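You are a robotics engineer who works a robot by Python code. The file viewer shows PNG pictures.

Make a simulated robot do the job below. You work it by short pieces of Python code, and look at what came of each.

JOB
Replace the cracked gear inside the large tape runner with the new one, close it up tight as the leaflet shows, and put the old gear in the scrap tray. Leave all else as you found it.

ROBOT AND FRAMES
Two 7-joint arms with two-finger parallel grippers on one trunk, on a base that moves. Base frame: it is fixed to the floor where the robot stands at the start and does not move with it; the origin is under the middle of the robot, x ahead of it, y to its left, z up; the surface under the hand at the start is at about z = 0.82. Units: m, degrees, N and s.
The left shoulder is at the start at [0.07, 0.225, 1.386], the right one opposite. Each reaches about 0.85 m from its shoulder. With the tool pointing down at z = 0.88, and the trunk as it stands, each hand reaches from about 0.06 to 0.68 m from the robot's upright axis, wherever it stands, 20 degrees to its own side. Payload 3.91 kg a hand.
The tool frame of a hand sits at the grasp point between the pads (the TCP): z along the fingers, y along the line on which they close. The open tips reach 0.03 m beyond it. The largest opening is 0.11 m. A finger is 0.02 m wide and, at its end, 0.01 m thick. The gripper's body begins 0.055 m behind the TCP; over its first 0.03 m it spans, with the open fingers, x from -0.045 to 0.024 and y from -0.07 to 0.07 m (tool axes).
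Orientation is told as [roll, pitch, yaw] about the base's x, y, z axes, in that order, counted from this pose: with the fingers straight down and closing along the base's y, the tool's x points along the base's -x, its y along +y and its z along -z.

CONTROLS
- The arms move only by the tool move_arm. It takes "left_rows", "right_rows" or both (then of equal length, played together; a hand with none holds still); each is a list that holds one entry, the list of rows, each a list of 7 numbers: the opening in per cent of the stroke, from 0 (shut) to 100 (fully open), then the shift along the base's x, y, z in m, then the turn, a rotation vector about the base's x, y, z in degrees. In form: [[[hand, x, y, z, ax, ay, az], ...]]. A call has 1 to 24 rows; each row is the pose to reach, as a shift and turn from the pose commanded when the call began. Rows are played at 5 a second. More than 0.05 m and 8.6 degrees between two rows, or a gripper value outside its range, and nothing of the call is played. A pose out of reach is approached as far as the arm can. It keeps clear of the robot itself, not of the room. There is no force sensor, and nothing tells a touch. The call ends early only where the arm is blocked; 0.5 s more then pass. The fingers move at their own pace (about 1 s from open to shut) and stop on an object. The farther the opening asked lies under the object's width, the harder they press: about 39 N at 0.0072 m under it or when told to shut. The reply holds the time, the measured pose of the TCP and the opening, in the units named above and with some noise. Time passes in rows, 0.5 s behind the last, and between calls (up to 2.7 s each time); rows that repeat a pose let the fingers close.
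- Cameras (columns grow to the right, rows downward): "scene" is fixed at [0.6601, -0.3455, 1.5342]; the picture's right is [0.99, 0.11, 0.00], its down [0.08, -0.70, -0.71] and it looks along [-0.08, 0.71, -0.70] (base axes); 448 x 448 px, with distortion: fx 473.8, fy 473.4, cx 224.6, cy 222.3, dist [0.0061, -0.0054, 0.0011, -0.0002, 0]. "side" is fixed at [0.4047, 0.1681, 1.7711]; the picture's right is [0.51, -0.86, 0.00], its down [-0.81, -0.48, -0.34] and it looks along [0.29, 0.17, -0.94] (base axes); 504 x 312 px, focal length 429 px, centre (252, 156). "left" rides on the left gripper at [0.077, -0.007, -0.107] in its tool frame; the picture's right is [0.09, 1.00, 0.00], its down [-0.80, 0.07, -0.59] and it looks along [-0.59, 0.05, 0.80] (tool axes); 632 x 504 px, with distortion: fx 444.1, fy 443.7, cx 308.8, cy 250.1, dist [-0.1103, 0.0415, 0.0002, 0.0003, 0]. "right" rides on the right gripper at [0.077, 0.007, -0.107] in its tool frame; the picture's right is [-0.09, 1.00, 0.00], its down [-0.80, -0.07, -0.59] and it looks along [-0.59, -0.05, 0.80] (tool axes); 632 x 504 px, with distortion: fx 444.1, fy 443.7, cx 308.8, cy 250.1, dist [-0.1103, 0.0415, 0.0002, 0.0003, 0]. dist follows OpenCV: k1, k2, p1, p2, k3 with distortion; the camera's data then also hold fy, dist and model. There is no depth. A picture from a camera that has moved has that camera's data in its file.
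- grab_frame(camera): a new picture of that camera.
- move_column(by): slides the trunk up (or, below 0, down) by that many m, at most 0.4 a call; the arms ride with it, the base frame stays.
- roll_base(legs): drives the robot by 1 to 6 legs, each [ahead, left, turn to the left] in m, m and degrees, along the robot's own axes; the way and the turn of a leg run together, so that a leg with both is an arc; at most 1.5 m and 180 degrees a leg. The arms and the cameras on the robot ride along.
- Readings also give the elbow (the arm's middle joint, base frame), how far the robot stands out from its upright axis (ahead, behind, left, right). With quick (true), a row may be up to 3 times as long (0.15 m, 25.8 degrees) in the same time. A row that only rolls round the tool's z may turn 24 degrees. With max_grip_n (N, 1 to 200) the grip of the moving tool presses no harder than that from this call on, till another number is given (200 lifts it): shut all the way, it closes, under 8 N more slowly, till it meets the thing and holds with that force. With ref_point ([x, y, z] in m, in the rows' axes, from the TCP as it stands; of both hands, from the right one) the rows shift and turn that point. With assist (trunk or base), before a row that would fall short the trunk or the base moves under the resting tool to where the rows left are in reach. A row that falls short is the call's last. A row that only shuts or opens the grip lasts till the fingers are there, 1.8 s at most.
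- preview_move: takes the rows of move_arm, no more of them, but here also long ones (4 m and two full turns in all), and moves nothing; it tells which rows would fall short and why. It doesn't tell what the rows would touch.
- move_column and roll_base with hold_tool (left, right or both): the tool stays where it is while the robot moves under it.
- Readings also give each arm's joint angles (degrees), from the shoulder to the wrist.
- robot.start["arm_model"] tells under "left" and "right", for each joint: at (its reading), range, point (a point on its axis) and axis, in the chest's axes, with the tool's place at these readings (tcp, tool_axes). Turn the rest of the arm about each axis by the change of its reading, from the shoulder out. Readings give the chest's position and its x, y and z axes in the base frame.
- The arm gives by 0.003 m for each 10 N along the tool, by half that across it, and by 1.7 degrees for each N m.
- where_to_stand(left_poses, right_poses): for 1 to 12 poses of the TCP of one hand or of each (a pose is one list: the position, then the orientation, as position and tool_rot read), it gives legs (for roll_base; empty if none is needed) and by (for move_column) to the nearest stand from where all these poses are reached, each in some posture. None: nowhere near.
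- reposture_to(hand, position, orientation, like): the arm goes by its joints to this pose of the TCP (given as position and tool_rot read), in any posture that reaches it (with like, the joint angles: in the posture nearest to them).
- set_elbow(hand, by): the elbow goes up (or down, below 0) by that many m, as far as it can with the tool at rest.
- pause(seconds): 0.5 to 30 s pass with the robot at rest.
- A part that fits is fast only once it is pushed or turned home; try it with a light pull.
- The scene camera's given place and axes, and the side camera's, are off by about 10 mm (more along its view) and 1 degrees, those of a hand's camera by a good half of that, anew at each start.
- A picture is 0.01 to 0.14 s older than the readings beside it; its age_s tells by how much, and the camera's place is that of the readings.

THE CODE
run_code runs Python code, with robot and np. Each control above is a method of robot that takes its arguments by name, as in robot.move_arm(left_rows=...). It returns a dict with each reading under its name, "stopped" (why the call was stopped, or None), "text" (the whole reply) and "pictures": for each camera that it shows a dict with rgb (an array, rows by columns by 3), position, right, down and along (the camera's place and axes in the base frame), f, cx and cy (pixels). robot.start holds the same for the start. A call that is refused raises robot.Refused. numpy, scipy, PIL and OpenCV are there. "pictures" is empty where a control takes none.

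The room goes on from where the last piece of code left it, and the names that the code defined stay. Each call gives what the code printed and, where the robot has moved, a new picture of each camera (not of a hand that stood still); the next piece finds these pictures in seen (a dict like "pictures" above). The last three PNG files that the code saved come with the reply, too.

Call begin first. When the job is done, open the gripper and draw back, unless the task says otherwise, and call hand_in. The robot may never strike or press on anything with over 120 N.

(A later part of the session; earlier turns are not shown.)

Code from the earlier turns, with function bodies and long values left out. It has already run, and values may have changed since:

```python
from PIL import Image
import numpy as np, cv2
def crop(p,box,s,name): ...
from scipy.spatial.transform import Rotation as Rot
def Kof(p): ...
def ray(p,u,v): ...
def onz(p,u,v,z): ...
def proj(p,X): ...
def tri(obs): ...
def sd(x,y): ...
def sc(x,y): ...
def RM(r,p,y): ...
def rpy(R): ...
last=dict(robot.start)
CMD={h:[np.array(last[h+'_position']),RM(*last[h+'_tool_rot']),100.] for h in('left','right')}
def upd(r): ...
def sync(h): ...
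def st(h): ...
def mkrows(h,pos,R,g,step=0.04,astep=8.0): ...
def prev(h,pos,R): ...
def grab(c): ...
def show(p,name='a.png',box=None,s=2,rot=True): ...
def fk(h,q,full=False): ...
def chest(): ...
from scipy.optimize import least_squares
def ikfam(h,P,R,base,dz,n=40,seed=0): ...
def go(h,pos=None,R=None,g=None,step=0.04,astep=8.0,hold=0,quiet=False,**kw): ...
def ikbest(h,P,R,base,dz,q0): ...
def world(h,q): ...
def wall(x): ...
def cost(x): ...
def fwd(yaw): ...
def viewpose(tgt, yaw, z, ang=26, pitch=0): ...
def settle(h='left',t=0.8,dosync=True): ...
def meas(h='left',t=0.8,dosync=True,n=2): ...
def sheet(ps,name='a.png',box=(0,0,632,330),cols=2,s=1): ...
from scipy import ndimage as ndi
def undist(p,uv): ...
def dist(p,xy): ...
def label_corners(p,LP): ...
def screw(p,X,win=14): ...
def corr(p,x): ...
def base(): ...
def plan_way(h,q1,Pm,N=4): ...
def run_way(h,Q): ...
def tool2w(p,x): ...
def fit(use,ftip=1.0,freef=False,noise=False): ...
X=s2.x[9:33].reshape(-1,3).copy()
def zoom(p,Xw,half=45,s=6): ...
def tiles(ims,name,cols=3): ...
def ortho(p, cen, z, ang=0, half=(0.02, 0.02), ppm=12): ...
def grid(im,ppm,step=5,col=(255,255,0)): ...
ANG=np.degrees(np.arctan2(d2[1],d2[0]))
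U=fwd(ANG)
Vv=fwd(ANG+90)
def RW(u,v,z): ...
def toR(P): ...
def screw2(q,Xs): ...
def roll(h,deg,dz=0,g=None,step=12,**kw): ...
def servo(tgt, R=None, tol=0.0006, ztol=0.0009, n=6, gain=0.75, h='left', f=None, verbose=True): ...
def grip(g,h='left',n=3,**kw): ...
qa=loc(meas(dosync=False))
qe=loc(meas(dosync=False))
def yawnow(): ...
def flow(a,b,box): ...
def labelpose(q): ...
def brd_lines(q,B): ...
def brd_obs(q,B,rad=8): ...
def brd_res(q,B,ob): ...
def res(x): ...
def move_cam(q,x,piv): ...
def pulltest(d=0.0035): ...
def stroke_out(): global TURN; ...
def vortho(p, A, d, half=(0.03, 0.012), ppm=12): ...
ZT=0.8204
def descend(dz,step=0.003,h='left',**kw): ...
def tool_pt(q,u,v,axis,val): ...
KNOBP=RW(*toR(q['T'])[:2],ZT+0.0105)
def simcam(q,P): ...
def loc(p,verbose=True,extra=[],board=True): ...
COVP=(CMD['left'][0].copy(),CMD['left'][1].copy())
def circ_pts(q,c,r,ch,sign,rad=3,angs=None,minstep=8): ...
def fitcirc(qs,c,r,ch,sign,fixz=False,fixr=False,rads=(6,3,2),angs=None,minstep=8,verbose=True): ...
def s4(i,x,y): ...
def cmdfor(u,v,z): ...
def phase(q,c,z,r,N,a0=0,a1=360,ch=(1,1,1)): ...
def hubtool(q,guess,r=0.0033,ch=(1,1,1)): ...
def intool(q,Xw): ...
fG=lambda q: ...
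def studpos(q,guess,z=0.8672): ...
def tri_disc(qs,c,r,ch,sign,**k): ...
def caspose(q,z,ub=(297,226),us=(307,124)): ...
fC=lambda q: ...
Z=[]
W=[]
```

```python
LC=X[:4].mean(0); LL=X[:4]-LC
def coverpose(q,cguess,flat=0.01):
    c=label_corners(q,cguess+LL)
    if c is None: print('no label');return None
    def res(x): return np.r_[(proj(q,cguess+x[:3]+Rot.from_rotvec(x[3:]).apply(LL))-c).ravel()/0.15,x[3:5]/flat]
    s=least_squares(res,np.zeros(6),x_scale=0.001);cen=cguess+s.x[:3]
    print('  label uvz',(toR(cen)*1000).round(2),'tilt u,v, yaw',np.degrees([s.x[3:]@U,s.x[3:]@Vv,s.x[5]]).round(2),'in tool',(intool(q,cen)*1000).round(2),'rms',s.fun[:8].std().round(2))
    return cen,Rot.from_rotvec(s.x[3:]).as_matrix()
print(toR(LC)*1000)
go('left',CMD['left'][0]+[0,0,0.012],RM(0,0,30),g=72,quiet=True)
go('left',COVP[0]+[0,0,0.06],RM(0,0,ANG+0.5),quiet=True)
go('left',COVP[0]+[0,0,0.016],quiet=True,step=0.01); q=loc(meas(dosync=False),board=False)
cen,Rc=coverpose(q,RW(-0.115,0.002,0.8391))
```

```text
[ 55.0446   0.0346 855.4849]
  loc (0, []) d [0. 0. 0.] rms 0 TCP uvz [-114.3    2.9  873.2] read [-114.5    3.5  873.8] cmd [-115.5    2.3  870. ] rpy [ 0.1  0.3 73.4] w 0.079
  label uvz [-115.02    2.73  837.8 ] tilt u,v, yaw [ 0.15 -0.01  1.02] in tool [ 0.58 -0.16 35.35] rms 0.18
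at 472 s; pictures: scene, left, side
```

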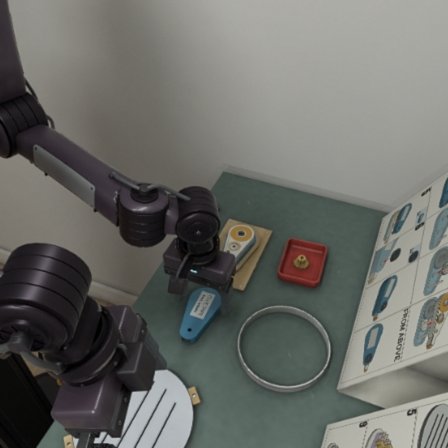

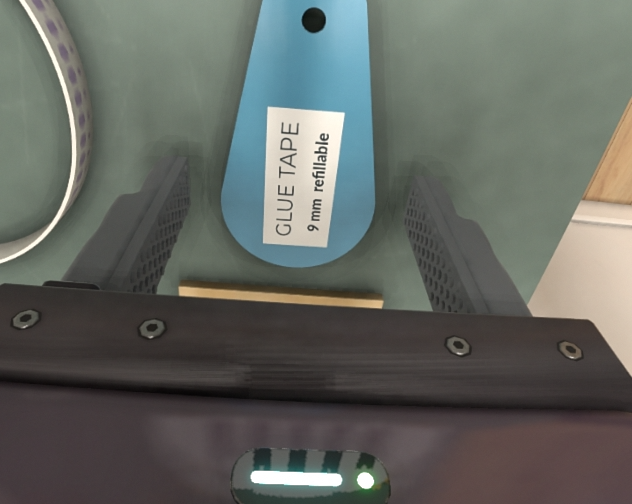

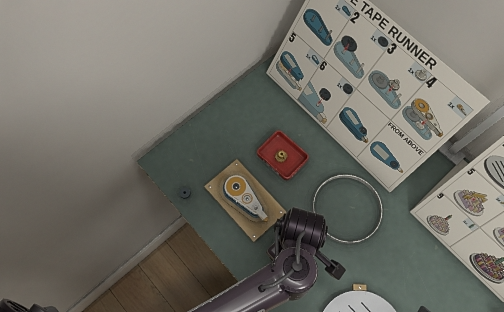

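```python
go('left',CMD['left'][0]+U*0.0003+[0,0,-0.0165],quiet=True,step=0.004); q=loc(meas(dosync=False),board=False)
cen,Rc=coverpose(q,cen)
grip(0,max_grip_n=22); q=loc(meas(dosync=False),board=False); cen,Rc=coverpose(q,cen); LT=intool(q,cen)
descend(0.066,0.01); q=loc(meas(dosync=False),board=False); cen,Rc=coverpose(q,q['T']+q['R']@LT)
dyaw=Rot.from_matrix(Rc).as_rotvec(degrees=True)[2]
go('left',cmdfor(0.0558,0.0,0.918),RM(0,0,yawnow()-dyaw),quiet=True,step=0.02); q=loc(meas(dosync=False))
cen,Rc=coverpose(q,q['T']+q['R']@LT); LT=intool(q,cen)
def holeview(q,z): return np.hstack([grid(ortho(q,RW(0,0,0),zz,ANG,(0.006,0.006),40),40,1) for zz in (0.8672,z)])
Image.fromarray(holeview(q,cen[2])).save('a.png')
```

```text
loc (0, []) d [0. 0. 0.] rms 0 TCP uvz [-114.9    3.4  855.9] read [-114.3    2.9  855.2] cmd [-115.2    2.3  853.5] rpy [ 0.1  0.3 73.5] w 0.079
  label uvz [-115.98    3.36  837.33] tilt u,v, yaw [0.12 0.2  1.21] in tool [ 0.99 -0.08 18.57] rms 0.53
  grip 0 w 0.0585 None
  loc (0, []) d [0. 0. 0.] rms 0 TCP uvz [-114.4    2.7  855.8] read [-114.5    3.   854.9] cmd [-115.2    2.3  853.5] rpy [ 0.   0.4 73.3] w 0.0585
  label uvz [-116.23    2.55  837.67] tilt u,v, yaw [-0.29  0.23  1.06] in tool [ 1.7  -0.16 18.11] rms 0.31
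  loc (0, []) d [0. 0. 0.] rms 0 TCP uvz [-114.7    1.7  921.9] read [-114.6    1.4  922.1] cmd [-115.2    2.3  919.5] rpy [ 0.1  0.5 73.3] w 0.0585
no label
Traceback (most recent call last):
  File "code74", line 5, in <module>
    descend(0.066,0.01); q=loc(meas(dosync=False),board=False); cen,Rc=coverpose(q,q['T']+q['R']@LT)
                                                                ^^^^^^
TypeError: cannot unpack non-iterable NoneType object
at 480 s; pictures: scene, left, side
```

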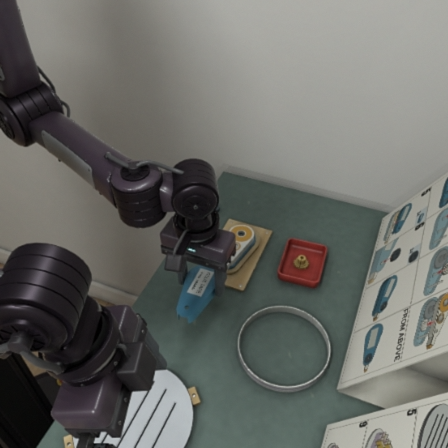

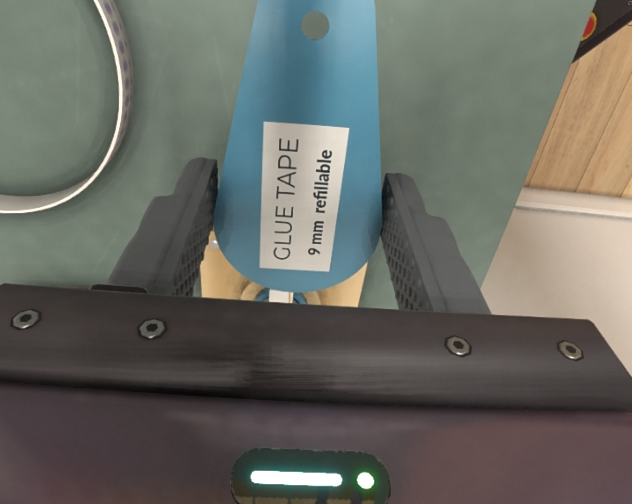

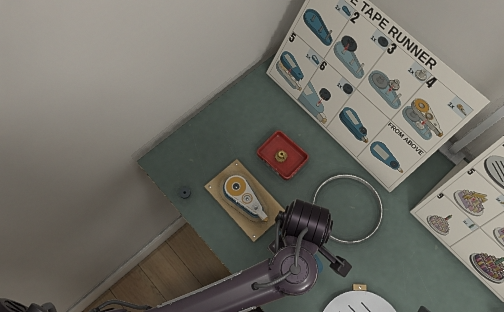

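```python
def label_corners(p,LP):
    g=p['rgb'][...,0].astype(float); uv=proj(p,LP); cen=uv.mean(0); rgb=p['rgb'].astype(float)
    m=(rgb[...,0]>0.88*rgb[...,2])&(rgb[...,2]>0.8*rgb[...,0])&(rgb[...,0]>100)
    roi=np.zeros(m.shape,np.uint8);cv2.fillConvexPoly(roi,uv.astype(np.int32),1);roi=cv2.dilate(roi,np.ones((21,21),np.uint8))>0
    m=ndi.binary_fill_holes(m&roi); lb,n=ndi.label(m); k=lb[int(cen[1]),int(cen[0])]
    if k==0: return None
    cnt=max(cv2.findContours((lb==k).astype(np.uint8),cv2.RETR_EXTERNAL,cv2.CHAIN_APPROX_NONE)[0],key=len)
    ap=cv2.approxPolyDP(cnt,5,True)[:,0].astype(float)
    if len(ap)!=4: return None
    q=np.array([ap[np.argmin(np.linalg.norm(ap-ap.mean(0)-(u-cen),axis=1))] for u in uv]); lines=[]
    for a in range(4):
        A,B=q[a],q[(a+1)%4]; d=(B-A)/np.linalg.norm(B-A); nn=np.array([-d[1],d[0]]); nn*=np.sign(nn@(A-q.mean(0))); pts=[]
        for s in np.linspace(.12,.88,20):
            ts=np.linspace(-3,4,57); xy=A+(B-A)*s+ts[:,None]*nn; v=ndi.map_coordinates(g,[xy[:,1],xy[:,0]],order=1)
            gr=np.maximum(-np.gradient(v),0)**2; pts.append(A+(B-A)*s+nn*(gr@ts)/gr.sum())
        x=undist(p,pts); c=x.mean(0); nrm=np.linalg.svd(x-c)[2][1]; lines.append(np.r_[nrm,-nrm@c])
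    cs=[np.cross(lines[a-1],lines[a]) for a in range(4)]
    return dist(p,[c[:2]/c[2] for c in cs])
cen,Rc=coverpose(q,q['T']+q['R']@LT)
dyaw=Rot.from_matrix(Rc).as_rotvec(degrees=True)[2]
go('left',cmdfor(0.0565,0.0,0.918),RM(0,0,yawnow()-dyaw),quiet=True,step=0.02); q=loc(meas(dosync=False))
cen,Rc=coverpose(q,q['T']+q['R']@LT); LT=intool(q,cen)
def holeview(q,z): return np.hstack([grid(ortho(q,RW(0,0,0),zz,ANG,(0.006,0.006),40),40,1) for zz in (0.8672,z)])
Image.fromarray(holeview(q,cen[2])).save('a.png')
```

```text
label uvz [-116.56    1.57  903.84] tilt u,v, yaw [-0.27  0.33  1.01] in tool [ 1.69 -0.16 18.12] rms 0.22
  loc (0, [17, 19]) d [-0.5  0.1  0.3] rms 0.13 TCP uvz [ 56.2   0.9 919.1] read [ 56.1   0.2 918.3] cmd [ 55.2  -0.4 916.3] rpy [ 0.4  0.2 72.2] w 0.0585
  label uvz [ 54.39   0.9  901.16] tilt u,v, yaw [-0.17  0.17 -0.06] in tool [ 1.79 -0.15 17.92] rms 0.28
at 483 s; pictures: scene, left, side, a.png
```

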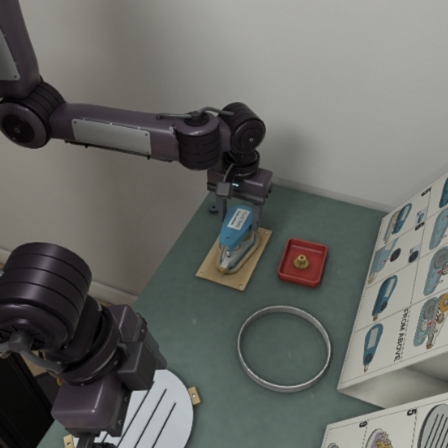

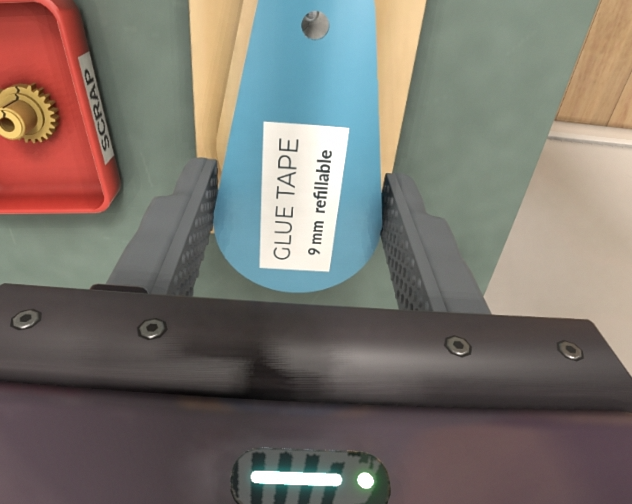

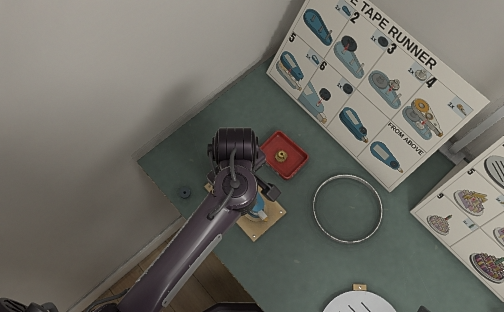

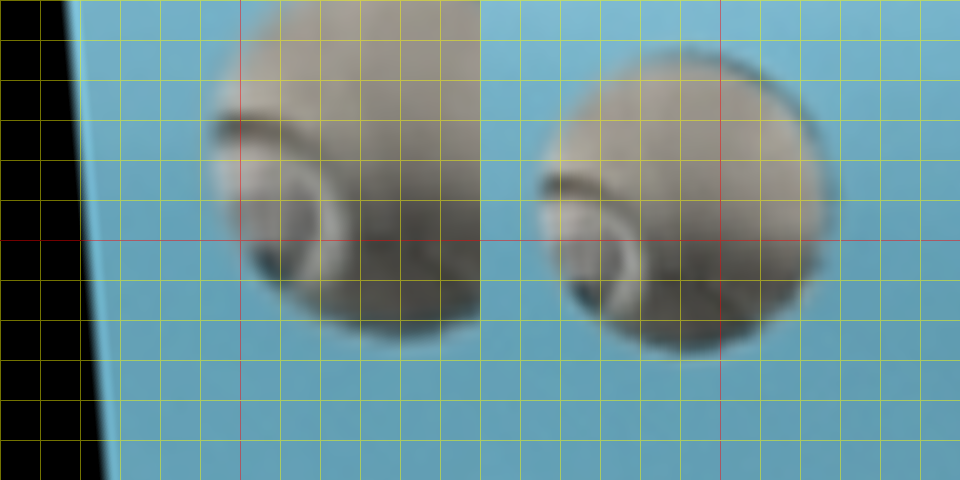

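```python
fL=lambda q:q['T']+q['R']@LT
go('left',CMD['left'][0]+U*0.0004-Vv*0.0008+[0,0,-0.0275],quiet=True,step=0.005)
q=servo(RW(0.0549,0.0,0.8735),tol=0.00035,ztol=0.0012,n=4,gain=0.7,f=fL)
cen,Rc=coverpose(q,fL(q)); Image.fromarray(holeview(q,cen[2])).save('a.png')
```

```text
servo it 4 n (0, [6, 15, 16]) err uvz [ 0.49 -0.16  0.51] TCP [ 57.2  -0.1 891.9] cmd [ 56.5  -0.6 888.7] [ 0.3  0.2 72.2] w 0.0585
  label uvz [ 55.41  -0.16 873.98] tilt u,v, yaw [-0.17  0.16 -0.11] in tool [ 1.77 -0.15 17.95] rms 0.24
at 489 s; pictures: scene, left, side, a.png
```

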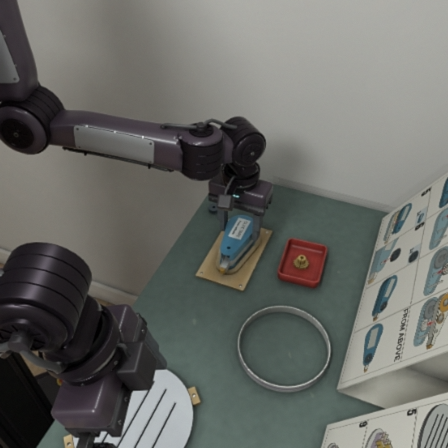

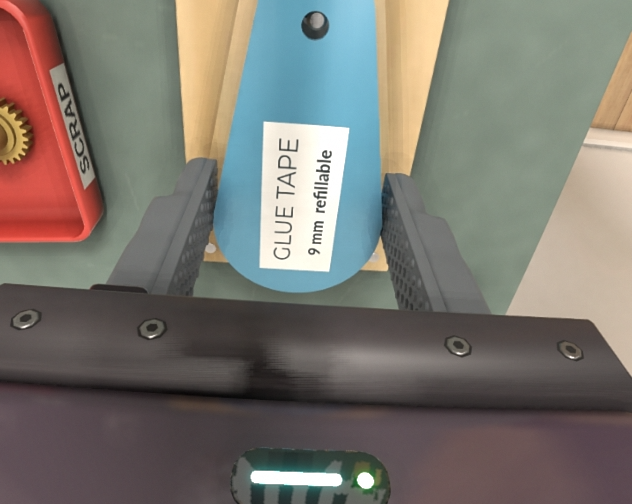

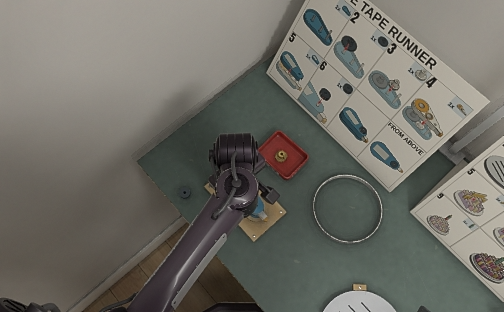

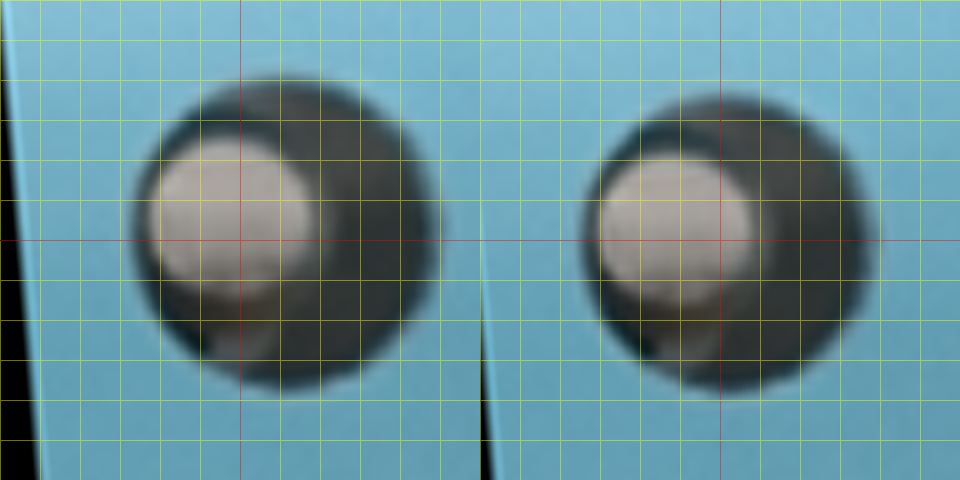

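```python
go('left',CMD['left'][0]-U*0.0004+Vv*0.0001+[0,0,-0.002],quiet=True,step=0.001)
Z=[]
for d in (0,-0.003,-0.003,-0.004,-0.004):
    if d: descend(d,0.001)
    q=loc(meas(dosync=False,t=0.5)); Z.append(q); cen,Rc=coverpose(q,fL(q),0.05)
    if q['T'][2]-CMD['left'][0][2]>0.0045 or np.abs(intool(q,cen)-LT).max()>0.001: print('lags');break
sheet(Z,'a.png',(200,0,420,300),5,1.4)
```

```text
loc (0, [8, 15, 17]) d [-1.2 -0.3  1. ] rms 0.18 TCP uvz [ 56.4  -0.4 889. ] read [ 57.4  -2.2 887.4] cmd [ 56.1  -0.5 886.7] rpy [ 0.3  0.4 72.3] w 0.0585
  label uvz [ 54.56  -0.46 870.99] tilt u,v, yaw [-0.11  0.36 -0.04] in tool [ 1.76 -0.16 17.97] rms 0.26
  loc (1, [8, 15, 17]) d [-0.2  0.2  1.5] rms 0.21 TCP uvz [ 56.4  -0.  886.9] read [ 57.   -0.  885.2] cmd [ 56.1  -0.5 883.7] rpy [ 0.4  0.3 72.3] w 0.0585
  label uvz [ 54.56  -0.05 868.93] tilt u,v, yaw [-0.11  0.28 -0.02] in tool [ 1.75 -0.16 17.98] rms 0.25
  loc (1, [10, 16, 17]) d [-1.  -0.8  0.7] rms 0.2 TCP uvz [ 56.5   0.6 883.1] read [ 57.2   0.2 882.2] cmd [ 56.1  -0.5 880.7] rpy [ 0.3  0.3 72.3] w 0.0585
  label uvz [ 54.64   0.52 865.17] tilt u,v, yaw [-0.18  0.22 -0.01] in tool [ 1.76 -0.16 17.96] rms 0.21
  loc (1, [11, 16, 17]) d [-0.7 -0.8  0.6] rms 0.22 TCP uvz [ 56.8   0.3 879.8] read [ 58.8   0.2 879.2] cmd [ 56.1  -0.5 876.7] rpy [ 0.4  0.2 72.3] w 0.0585
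  label uvz [ 55.04   0.24 861.74] tilt u,v, yaw [-0.05  0.14 -0.01] in tool [ 1.73 -0.16 18.03] rms 0.28
  loc (1, [14, 15, 16]) d [-0.5 -0.   1.4] rms 0.21 TCP uvz [ 56.2   0.5 875.9] read [ 55.7   0.1 873.2] cmd [ 56.1  -0.5 872.7] rpy [ 0.3  0.2 72.3] w 0.0585
  label uvz [ 54.39   0.47 857.83] tilt u,v, yaw [-0.08  0.16  0.01] in tool [ 1.72 -0.16 18.05] rms 0.25
at 497 s; pictures: scene, left, side, a.png
```

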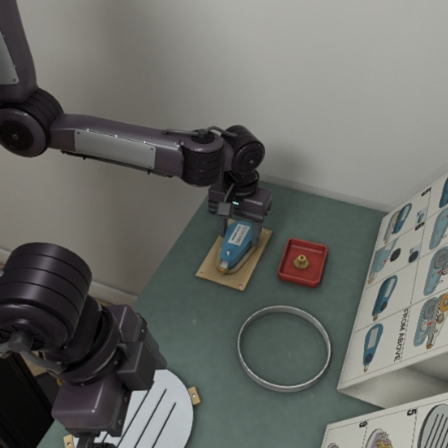

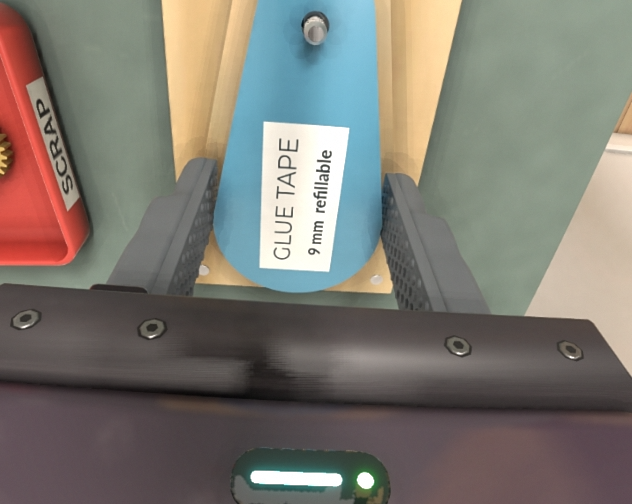

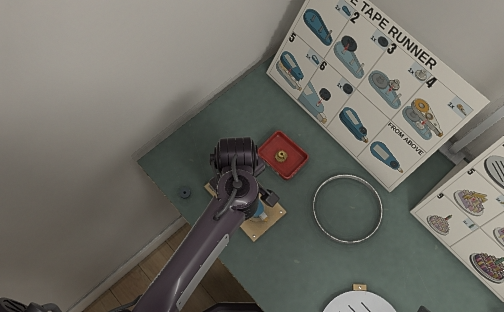

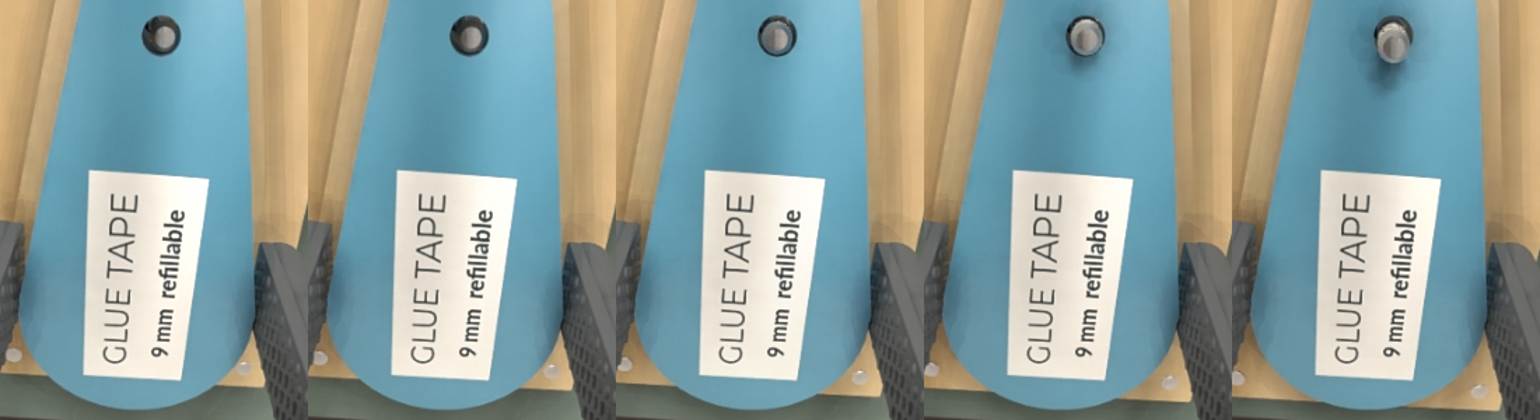

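```python
go('left',CMD['left'][0]+U*0.0002+[0,0,-0.0045],quiet=True,step=0.001); q=loc(meas(dosync=False)); cen,Rc=coverpose(q,fL(q),0.05)
grip(74); q=loc(meas(dosync=False)); cen,Rc=coverpose(q,cen,0.05)
descend(0.042,0.008)
W=[]
for yaw,z in [(ANG,0.915),(-18,0.915)]:
    P,R=viewpose(RW(0.035,0,0.85),yaw,z,27); go('left',P,R,g=100,quiet=True); W.append(loc(meas(dosync=False))); coverpose(W[-1],LC,0.05)
tiles([grid(ortho(q,RW(0,0,0),0.8672,ANG,(0.006,0.006),35),35,1) for q in W],'b.png',2)
sheet(W,'a.png',(60,0,560,310),2,1.5)
```

```text
loc (1, [17, 15, 17]) d [-1.  -0.7  0.9] rms 0.2 TCP uvz [ 56.2  -0.7 873.3] read [ 56.7  -1.9 872.2] cmd [ 56.3  -0.5 868.2] rpy [ 0.4  0.2 72.3] w 0.0585
  label uvz [ 54.46  -0.67 855.26] tilt u,v, yaw [-0.03  0.04 -0.02] in tool [ 1.7  -0.15 18.08] rms 0.21
  grip 74 w 0.0815 None
  loc (2, [12, 19, 23]) d [-1.1 -0.2  1.8] rms 0.37 TCP uvz [ 55.9  -0.2 871.2] read [ 56.5  -1.4 869. ] cmd [ 56.3  -0.5 868.2] rpy [ 0.3  0.2 72.2] w 0.0815
  label uvz [ 54.4   -0.56 855.3 ] tilt u,v, yaw [ 0.03  0.03 -0.06] in tool [ 1.42 -0.42 15.93] rms 0.47
  loc (2, [17, 35, 37]) d [-0.9  0.2  0.2] rms 0.18 TCP uvz [ 23.8   7.4 917.3] read [ 23.6   6.2 916.4] cmd [ 24.4   7.  915. ] rpy [-0.2  0.5 72.8] w 0.1101
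  label uvz [ 54.38  -0.68 855.53] tilt u,v, yaw [ 0.32  0.14 -0.02] in tool [-31.1   -7.93  61.57] rms 0.27
  loc (3, [14, 19, 32]) d [-0.3  0.1  0.8] rms 0.22 TCP uvz [ 42.1  10.4 917.6] read [ 42.2  10.4 916.7] cmd [ 42.1  10.5 915. ] rpy [  0.2   0.5 -18. ] w 0.1101
  label uvz [ 54.33  -0.79 855.45] tilt u,v, yaw [ 0.14  0.43 -0.13] in tool [-11.63  12.19  62.04] rms 0.5
at 509 s; pictures: scene, left, side, b.png, a.png
```

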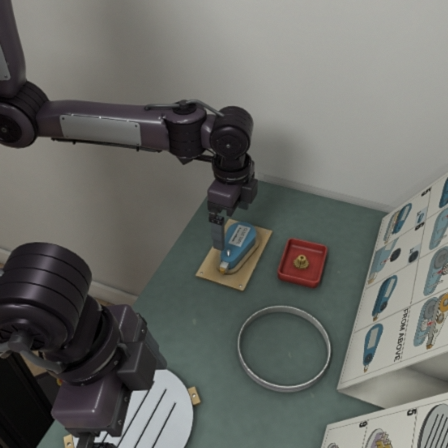

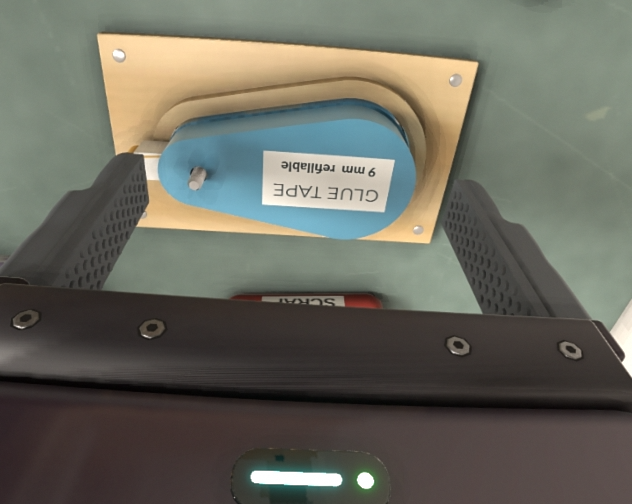

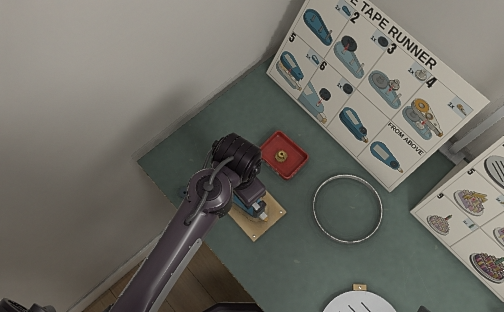

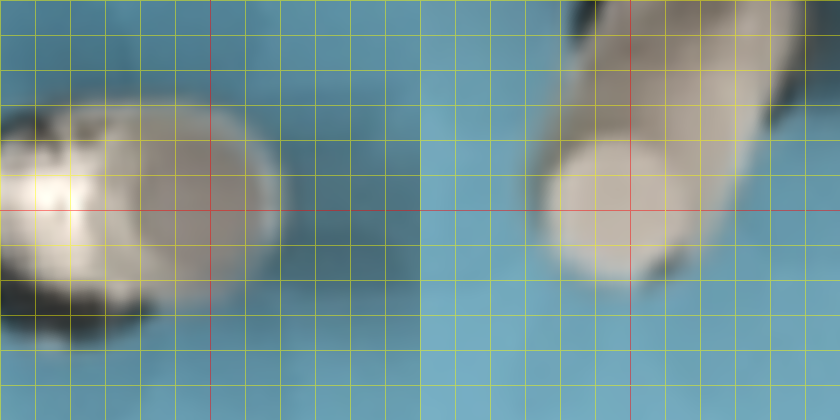

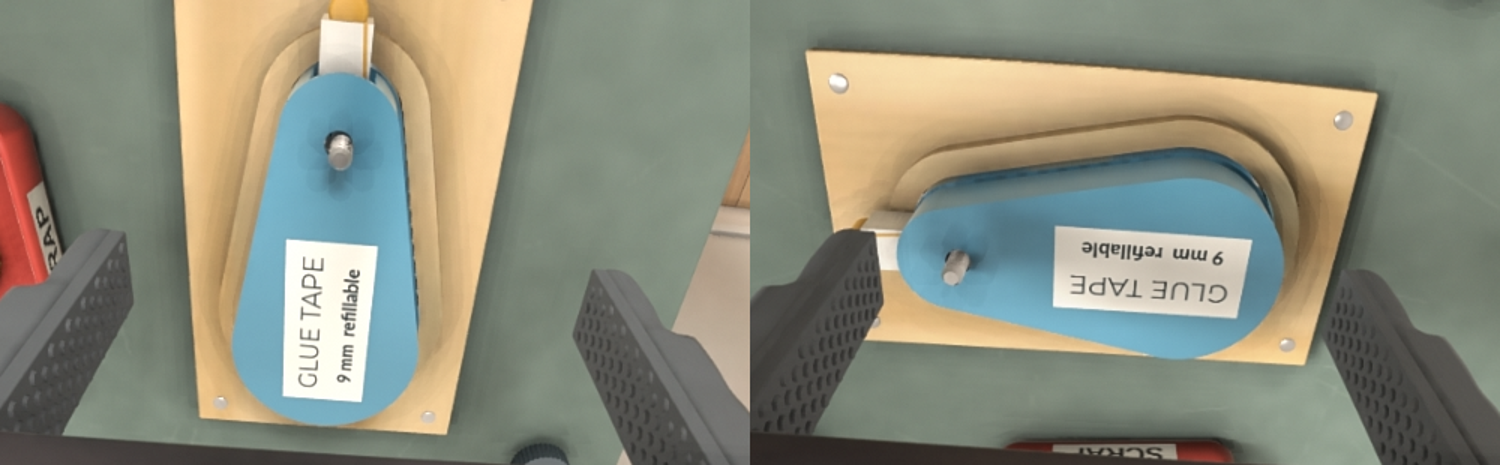

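```python
go('left',cmdfor(0.1373,0.0922,0.915),RM(0,0,-17),g=42,quiet=True)
go('left',cmdfor(0.1373,0.0922,0.868),quiet=True,step=0.01); q=loc(meas(dosync=False),board=False)
zk=ZT+0.0105
def knobhole(q,z,uv): return fitcirc([q],onz(q,*uv,z),0.0033,(1,1,1),1,fixz=True,rads=(4,2,2),minstep=2)
uv=proj(q,KNOBP)[0]; k=knobhole(q,zk,uv); print(intool(q,k[:3])*1000)
show(q,'a.png',(220,110,380,260),5,rot=False)
```

```text
loc (0, []) d [0. 0. 0.] rms 0 TCP uvz [135.9  91.5 867.5] read [137.   91.  867.7] cmd [136.   91.8 866.3] rpy [ -0.2   0.1 -17.1] w 0.046
  circle uvz [135.82  93.09 830.9 ] dia 6.44 mad 0.024 50
[ 1.5507  0.0342 36.5562]
at 513 s; pictures: scene, left, side, a.png
```

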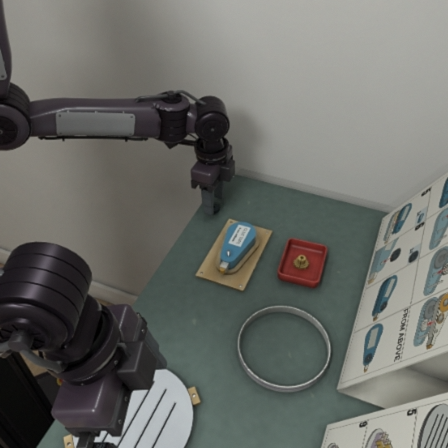

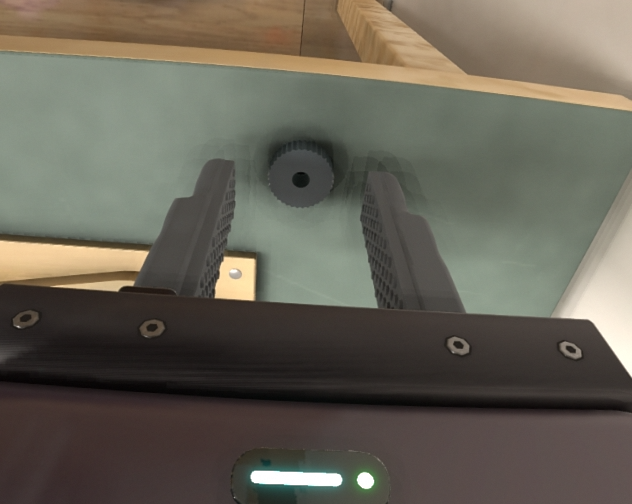

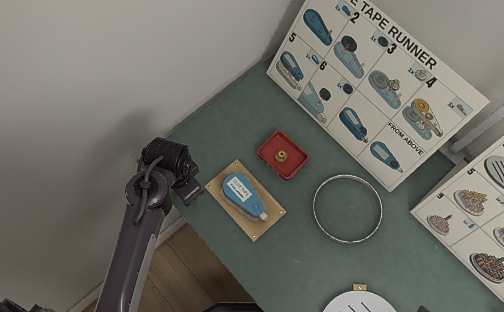

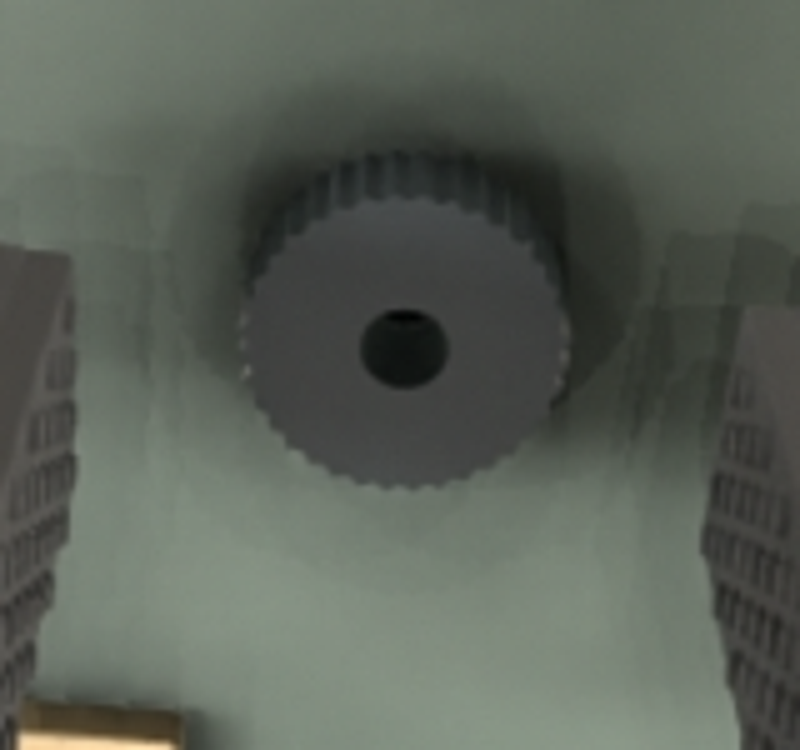

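```python
go('left',CMD['left'][0]+np.r_[(k[:2]-q['T'][:2]),0.8532-q['T'][2]],quiet=True,step=0.003); q=loc(meas(dosync=False),board=False)
k=knobhole(q,zk,(299.5,201)); print(intool(q,k[:3])*1000)
grip(0,max_grip_n=25); K0=loc(meas(dosync=False),board=False); k=knobhole(K0,zk,(299.5,201)); print(intool(K0,k[:3])*1000)
descend(0.062,0.01)
go('left',cmdfor(-0.0004,0.0001,0.915),RM(0,0,140),quiet=True,step=0.02); q=loc(meas(dosync=False))
k=knobhole(q,q['T'][2]-0.0223,(299.5,201)); print(intool(q,k[:3])*1000)
sheet([K0,q,qa],'a.png',(255,135,345,240),3,5)
```

```text
loc (0, []) d [0. 0. 0.] rms 0 TCP uvz [136.9  94.5 853.2] read [137.2  95.2 853.9] cmd [135.9  93.4 852. ] rpy [ -0.2   0.1 -17.1] w 0.046
  circle uvz [136.81  94.85 830.9 ] dia 6.39 mad 0.014 50
[ 0.2861 -0.0375 22.2992]
  grip 0 w 0.0235 None
  loc (0, []) d [0. 0. 0.] rms 0 TCP uvz [137.   93.4 854.5] read [137.1  94.7 854. ] cmd [135.9  93.4 852. ] rpy [  0.1   0.4 -17. ] w 0.0235
  circle uvz [136.91  93.38 830.9 ] dia 6.45 mad 0.02 50
[-0.185  -0.1528 23.6451]
  loc (4, [22, 24, 17]) d [-0.3  0.5  0.4] rms 0.33 TCP uvz [ -1.6  -0.1 915.7] read [ -1.8  -1.2 915.5] cmd [ -1.7  -0.3 913.3] rpy [ -0.2   0.2 139.8] w 0.0235
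  circle uvz [ -1.51  -0.6  893.39] dia 6.12 mad 0.069 50
[ 0.3787 -0.18   22.3027]
at 524 s; pictures: scene, left, side, a.png
```

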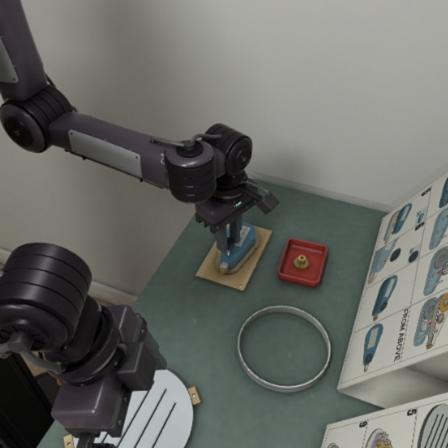

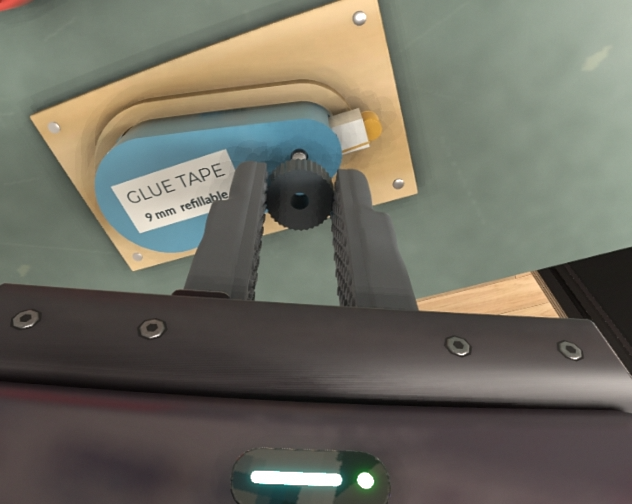

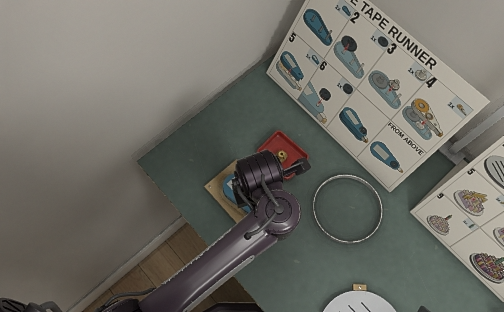

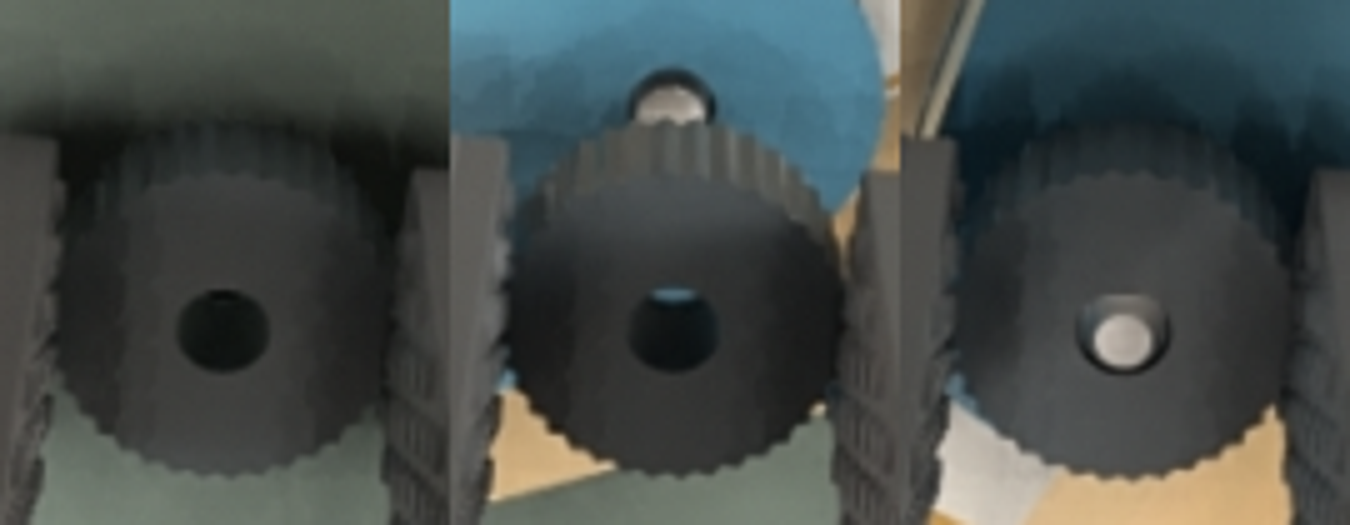

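```python
KT=np.array([0.00015,-0.00017,0.033]); fK=lambda q:q['T']+q['R']@KT
go('left',CMD['left'][0]+U*0.001+Vv*0.0005+[0,0,-0.012],quiet=True,step=0.004)
q=servo(RW(-0.0004,0.0001,0.8705),tol=0.00035,ztol=0.0012,n=5,gain=0.7,f=fK)
Z=[q]
for d in (-0.004,-0.003,-0.003):
    descend(d,0.001); q=loc(meas(dosync=False,t=0.5)); Z.append(q); print('    ',(toR(fK(q))*1000).round(1))
    if q['T'][2]-CMD['left'][0][2]>0.0042: print('lags');break
sheet(Z,'a.png',(255,135,345,240),4,4)
```

```text
servo it 4 n (4, [22, 24, 23]) err uvz [0.18 0.06 0.21] TCP [ -0.4   0.5 903.7] cmd [ -1.5  -0.1 901. ] [ -0.2   0.2 139.8] w 0.0235
  loc (4, [23, 24, 20]) d [-0.6  0.2  1.2] rms 0.32 TCP uvz [ -1.1   0.6 900. ] read [ -0.3  -0.8 899. ] cmd [ -1.5  -0.1 897. ] rpy [ -0.2   0.2 139.8] w 0.0235
     [ -0.9   0.2 867. ]
  loc (4, [23, 22, 17]) d [-0.2  0.3  0.4] rms 0.35 TCP uvz [ -1.4   0.5 896.8] read [ -1.8  -1.1 896.2] cmd [ -1.5  -0.1 894. ] rpy [ -0.2   0.2 139.8] w 0.0235
     [ -1.3   0.1 863.8]
  loc (4, [23, 19, 17]) d [-0.5 -0.2  1.1] rms 0.36 TCP uvz [ -1.1   0.5 894.5] read [ -0.4  -0.2 894. ] cmd [ -1.5  -0.1 891. ] rpy [ -0.2   0.2 139.8] w 0.0235
     [ -1.    0.2 861.5]
at 534 s; pictures: scene, left, side, a.png
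```

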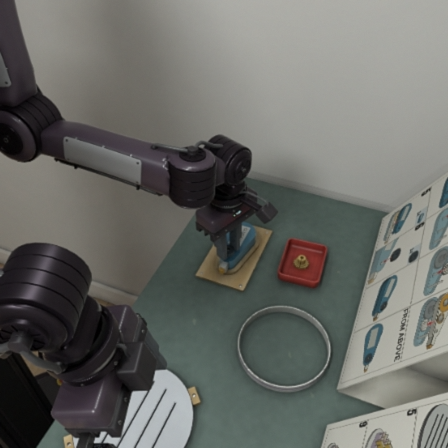

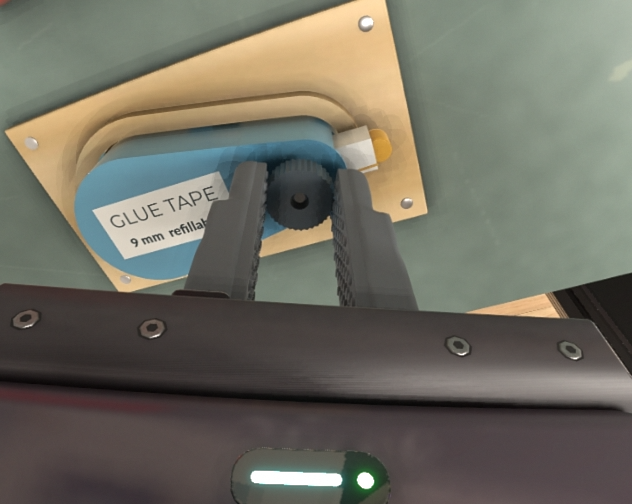

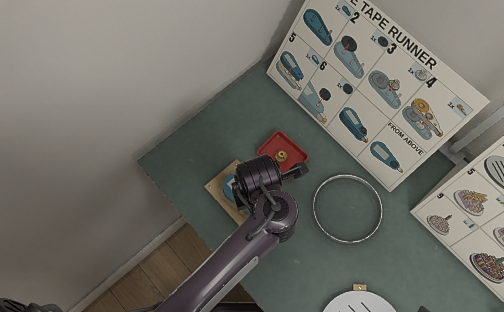

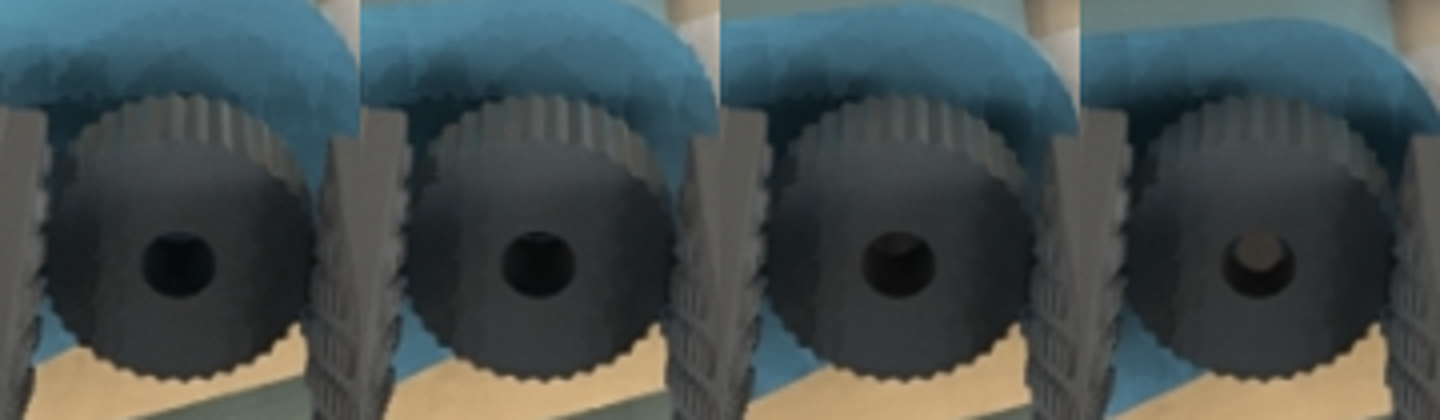

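```python
descend(-0.0022,0.001); a=loc(meas(dosync=False,t=0.5)); Z=[a]
TIN=0
roll('left',-220,dz=-0.0006,step=10); TIN+=220; Z.append(loc(meas(dosync=False,t=0.5)))
def stroke_in(deg=220,f=25,dz=-0.0006,y0=140,step=12):
    global TIN
    grip(36,n=2); roll('left',y0-yawnow(),step=20)
    ztop=max(0.866,0.8705-TIN/360*0.001)
    go('left',RW(-0.0013,-0.0002,ztop+0.0225-0.0025),quiet=True,step=0.002)
    q=loc(meas(dosync=False,t=0.5),verbose=False); e=ztop+0.0225-q['T'][2]
    if abs(e)>0.001: descend(e*0.7)
    grip(0,n=2,max_grip_n=f); a=loc(meas(dosync=False,t=0.5))
    roll('left',-deg,dz=dz,step=step); TIN+=deg; b=loc(meas(dosync=False,t=0.5))
    return [a,b]
Z+=stroke_in()
print(last['left_joint angles'])
sheet(Z,'a.png',(260,155,340,240),4,4.5)
```

```text
loc (4, [23, 21, 16]) d [-0.5 -0.2  1.1] rms 0.34 TCP uvz [ -1.2   0.4 894.3] read [ -0.6  -0.5 893.8] cmd [ -1.5  -0.1 888.8] rpy [ -0.2   0.3 139.9] w 0.0235
  loc (1, [16, 26, 19]) d [-0.6  0.5  0.1] rms 0.13 TCP uvz [ -0.4  -0.1 893.7] read [ -0.7  -1.1 893.5] cmd [ -1.5  -0.1 888.2] rpy [  0.1   0.4 -79.7] w 0.0235
  grip 36 w 0.0397 None
  grip 0 w 0.0238 None
  loc (4, [23, 20, 15]) d [-0.5  0.7  0.5] rms 0.36 TCP uvz [ -0.4   0.4 892.3] read [  0.3  -1.5 891.9] cmd [ -1.3  -0.2 889.9] rpy [  0.1   0.1 140.1] w 0.0238
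  loc (1, [16, 25, 19]) d [0.9 1.1 1.6] rms 0.13 TCP uvz [ -1.3  -0.9 891.8] read [ -2.5  -0.9 889.5] cmd [ -1.3  -0.2 889.3] rpy [ -0.3   0.5 -80. ] w 0.0238
[-3.9, 3.3, -2.6, 90.6, -40.4, -85.8, -36.9]
at 552 s; pictures: scene, left, side, a.png
```

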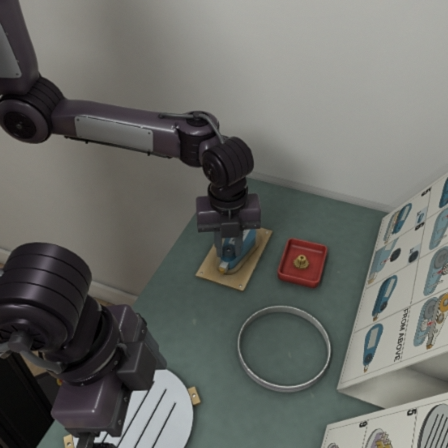

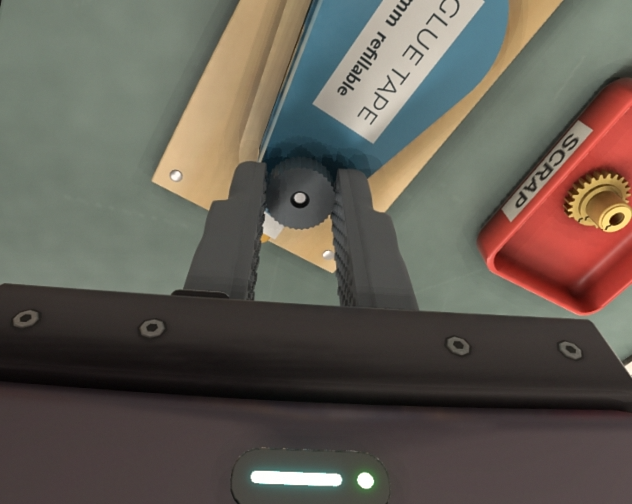

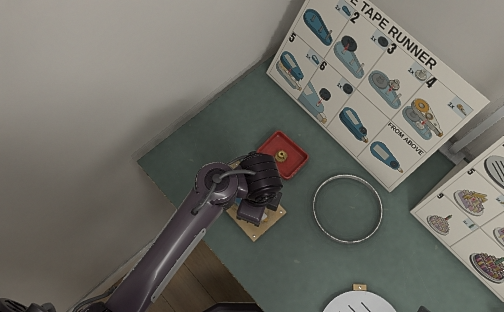

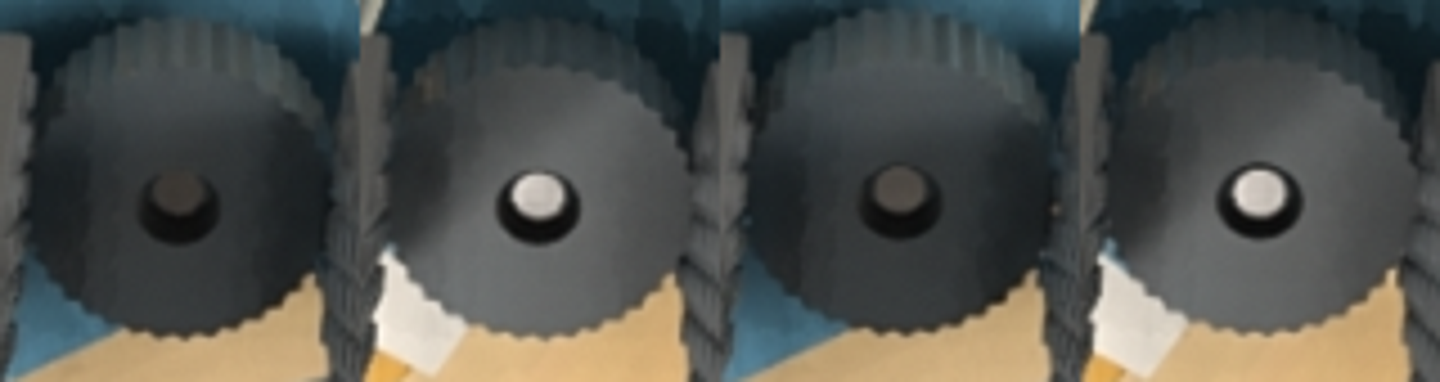

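```python
Z=[]
for i in range(3): Z+=stroke_in()
print(TIN,last['left_joint angles'])
sheet(Z+[qa,qe],'a.png',(260,155,340,240),4,4.5)
```

```text
grip 36 w 0.0397 None
  grip 0 w 0.024 None
  loc (4, [23, 17, 15]) d [-0.9  0.1  0.8] rms 0.36 TCP uvz [ -0.7  -0.  891.8] read [  0.1  -2.  890.5] cmd [ -1.3  -0.2 889.3] rpy [  0.1   0.5 139.9] w 0.024
  loc (1, [17, 25, 19]) d [-0.1  0.6  0.3] rms 1.08 TCP uvz [ -0.    0.1 891.2] read [  0.1  -0.5 891. ] cmd [ -1.3  -0.2 888.7] rpy [  0.2   0.3 -80.2] w 0.024
  grip 36 w 0.0399 None
  grip 0 w 0.0236 None
  loc (4, [23, 21, 15]) d [-0.1  0.1  0.1] rms 0.34 TCP uvz [ -0.7   0.5 892.3] read [ -0.5  -0.1 892.7] cmd [ -1.3  -0.2 888.7] rpy [  0.3   0.1 140. ] w 0.0236
  loc (1, [17, 25, 19]) d [0.2 1.5 0.5] rms 0.19 TCP uvz [ -0.8   0.1 891.6] read [ -1.7  -0.6 890.9] cmd [ -1.3  -0.2 888.1] rpy [ -0.    0.4 -80.2] w 0.0236
  grip 36 w 0.0395 None
  grip 0 w 0.0238 None
  loc (4, [23, 16, 14]) d [-0.4  0.5  1. ] rms 0.41 TCP uvz [ -0.7   1.  890.7] read [ -2.1   0.8 889.5] cmd [ -1.3  -0.2 888.1] rpy [  0.1   0.  140.1] w 0.0238
  loc (1, [17, 25, 19]) d [0.1 1.7 0.9] rms 0.22 TCP uvz [ -0.5   0.4 890.2] read [ -1.7   0.1 889. ] cmd [ -1.3  -0.2 887.5] rpy [  0.1   0.4 -80. ] w 0.0238
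1100 [-4.3, 3.9, -3.0, 90.7, -40.5, -84.8, -36.4]
at 585 s; pictures: scene, side, a.png
```

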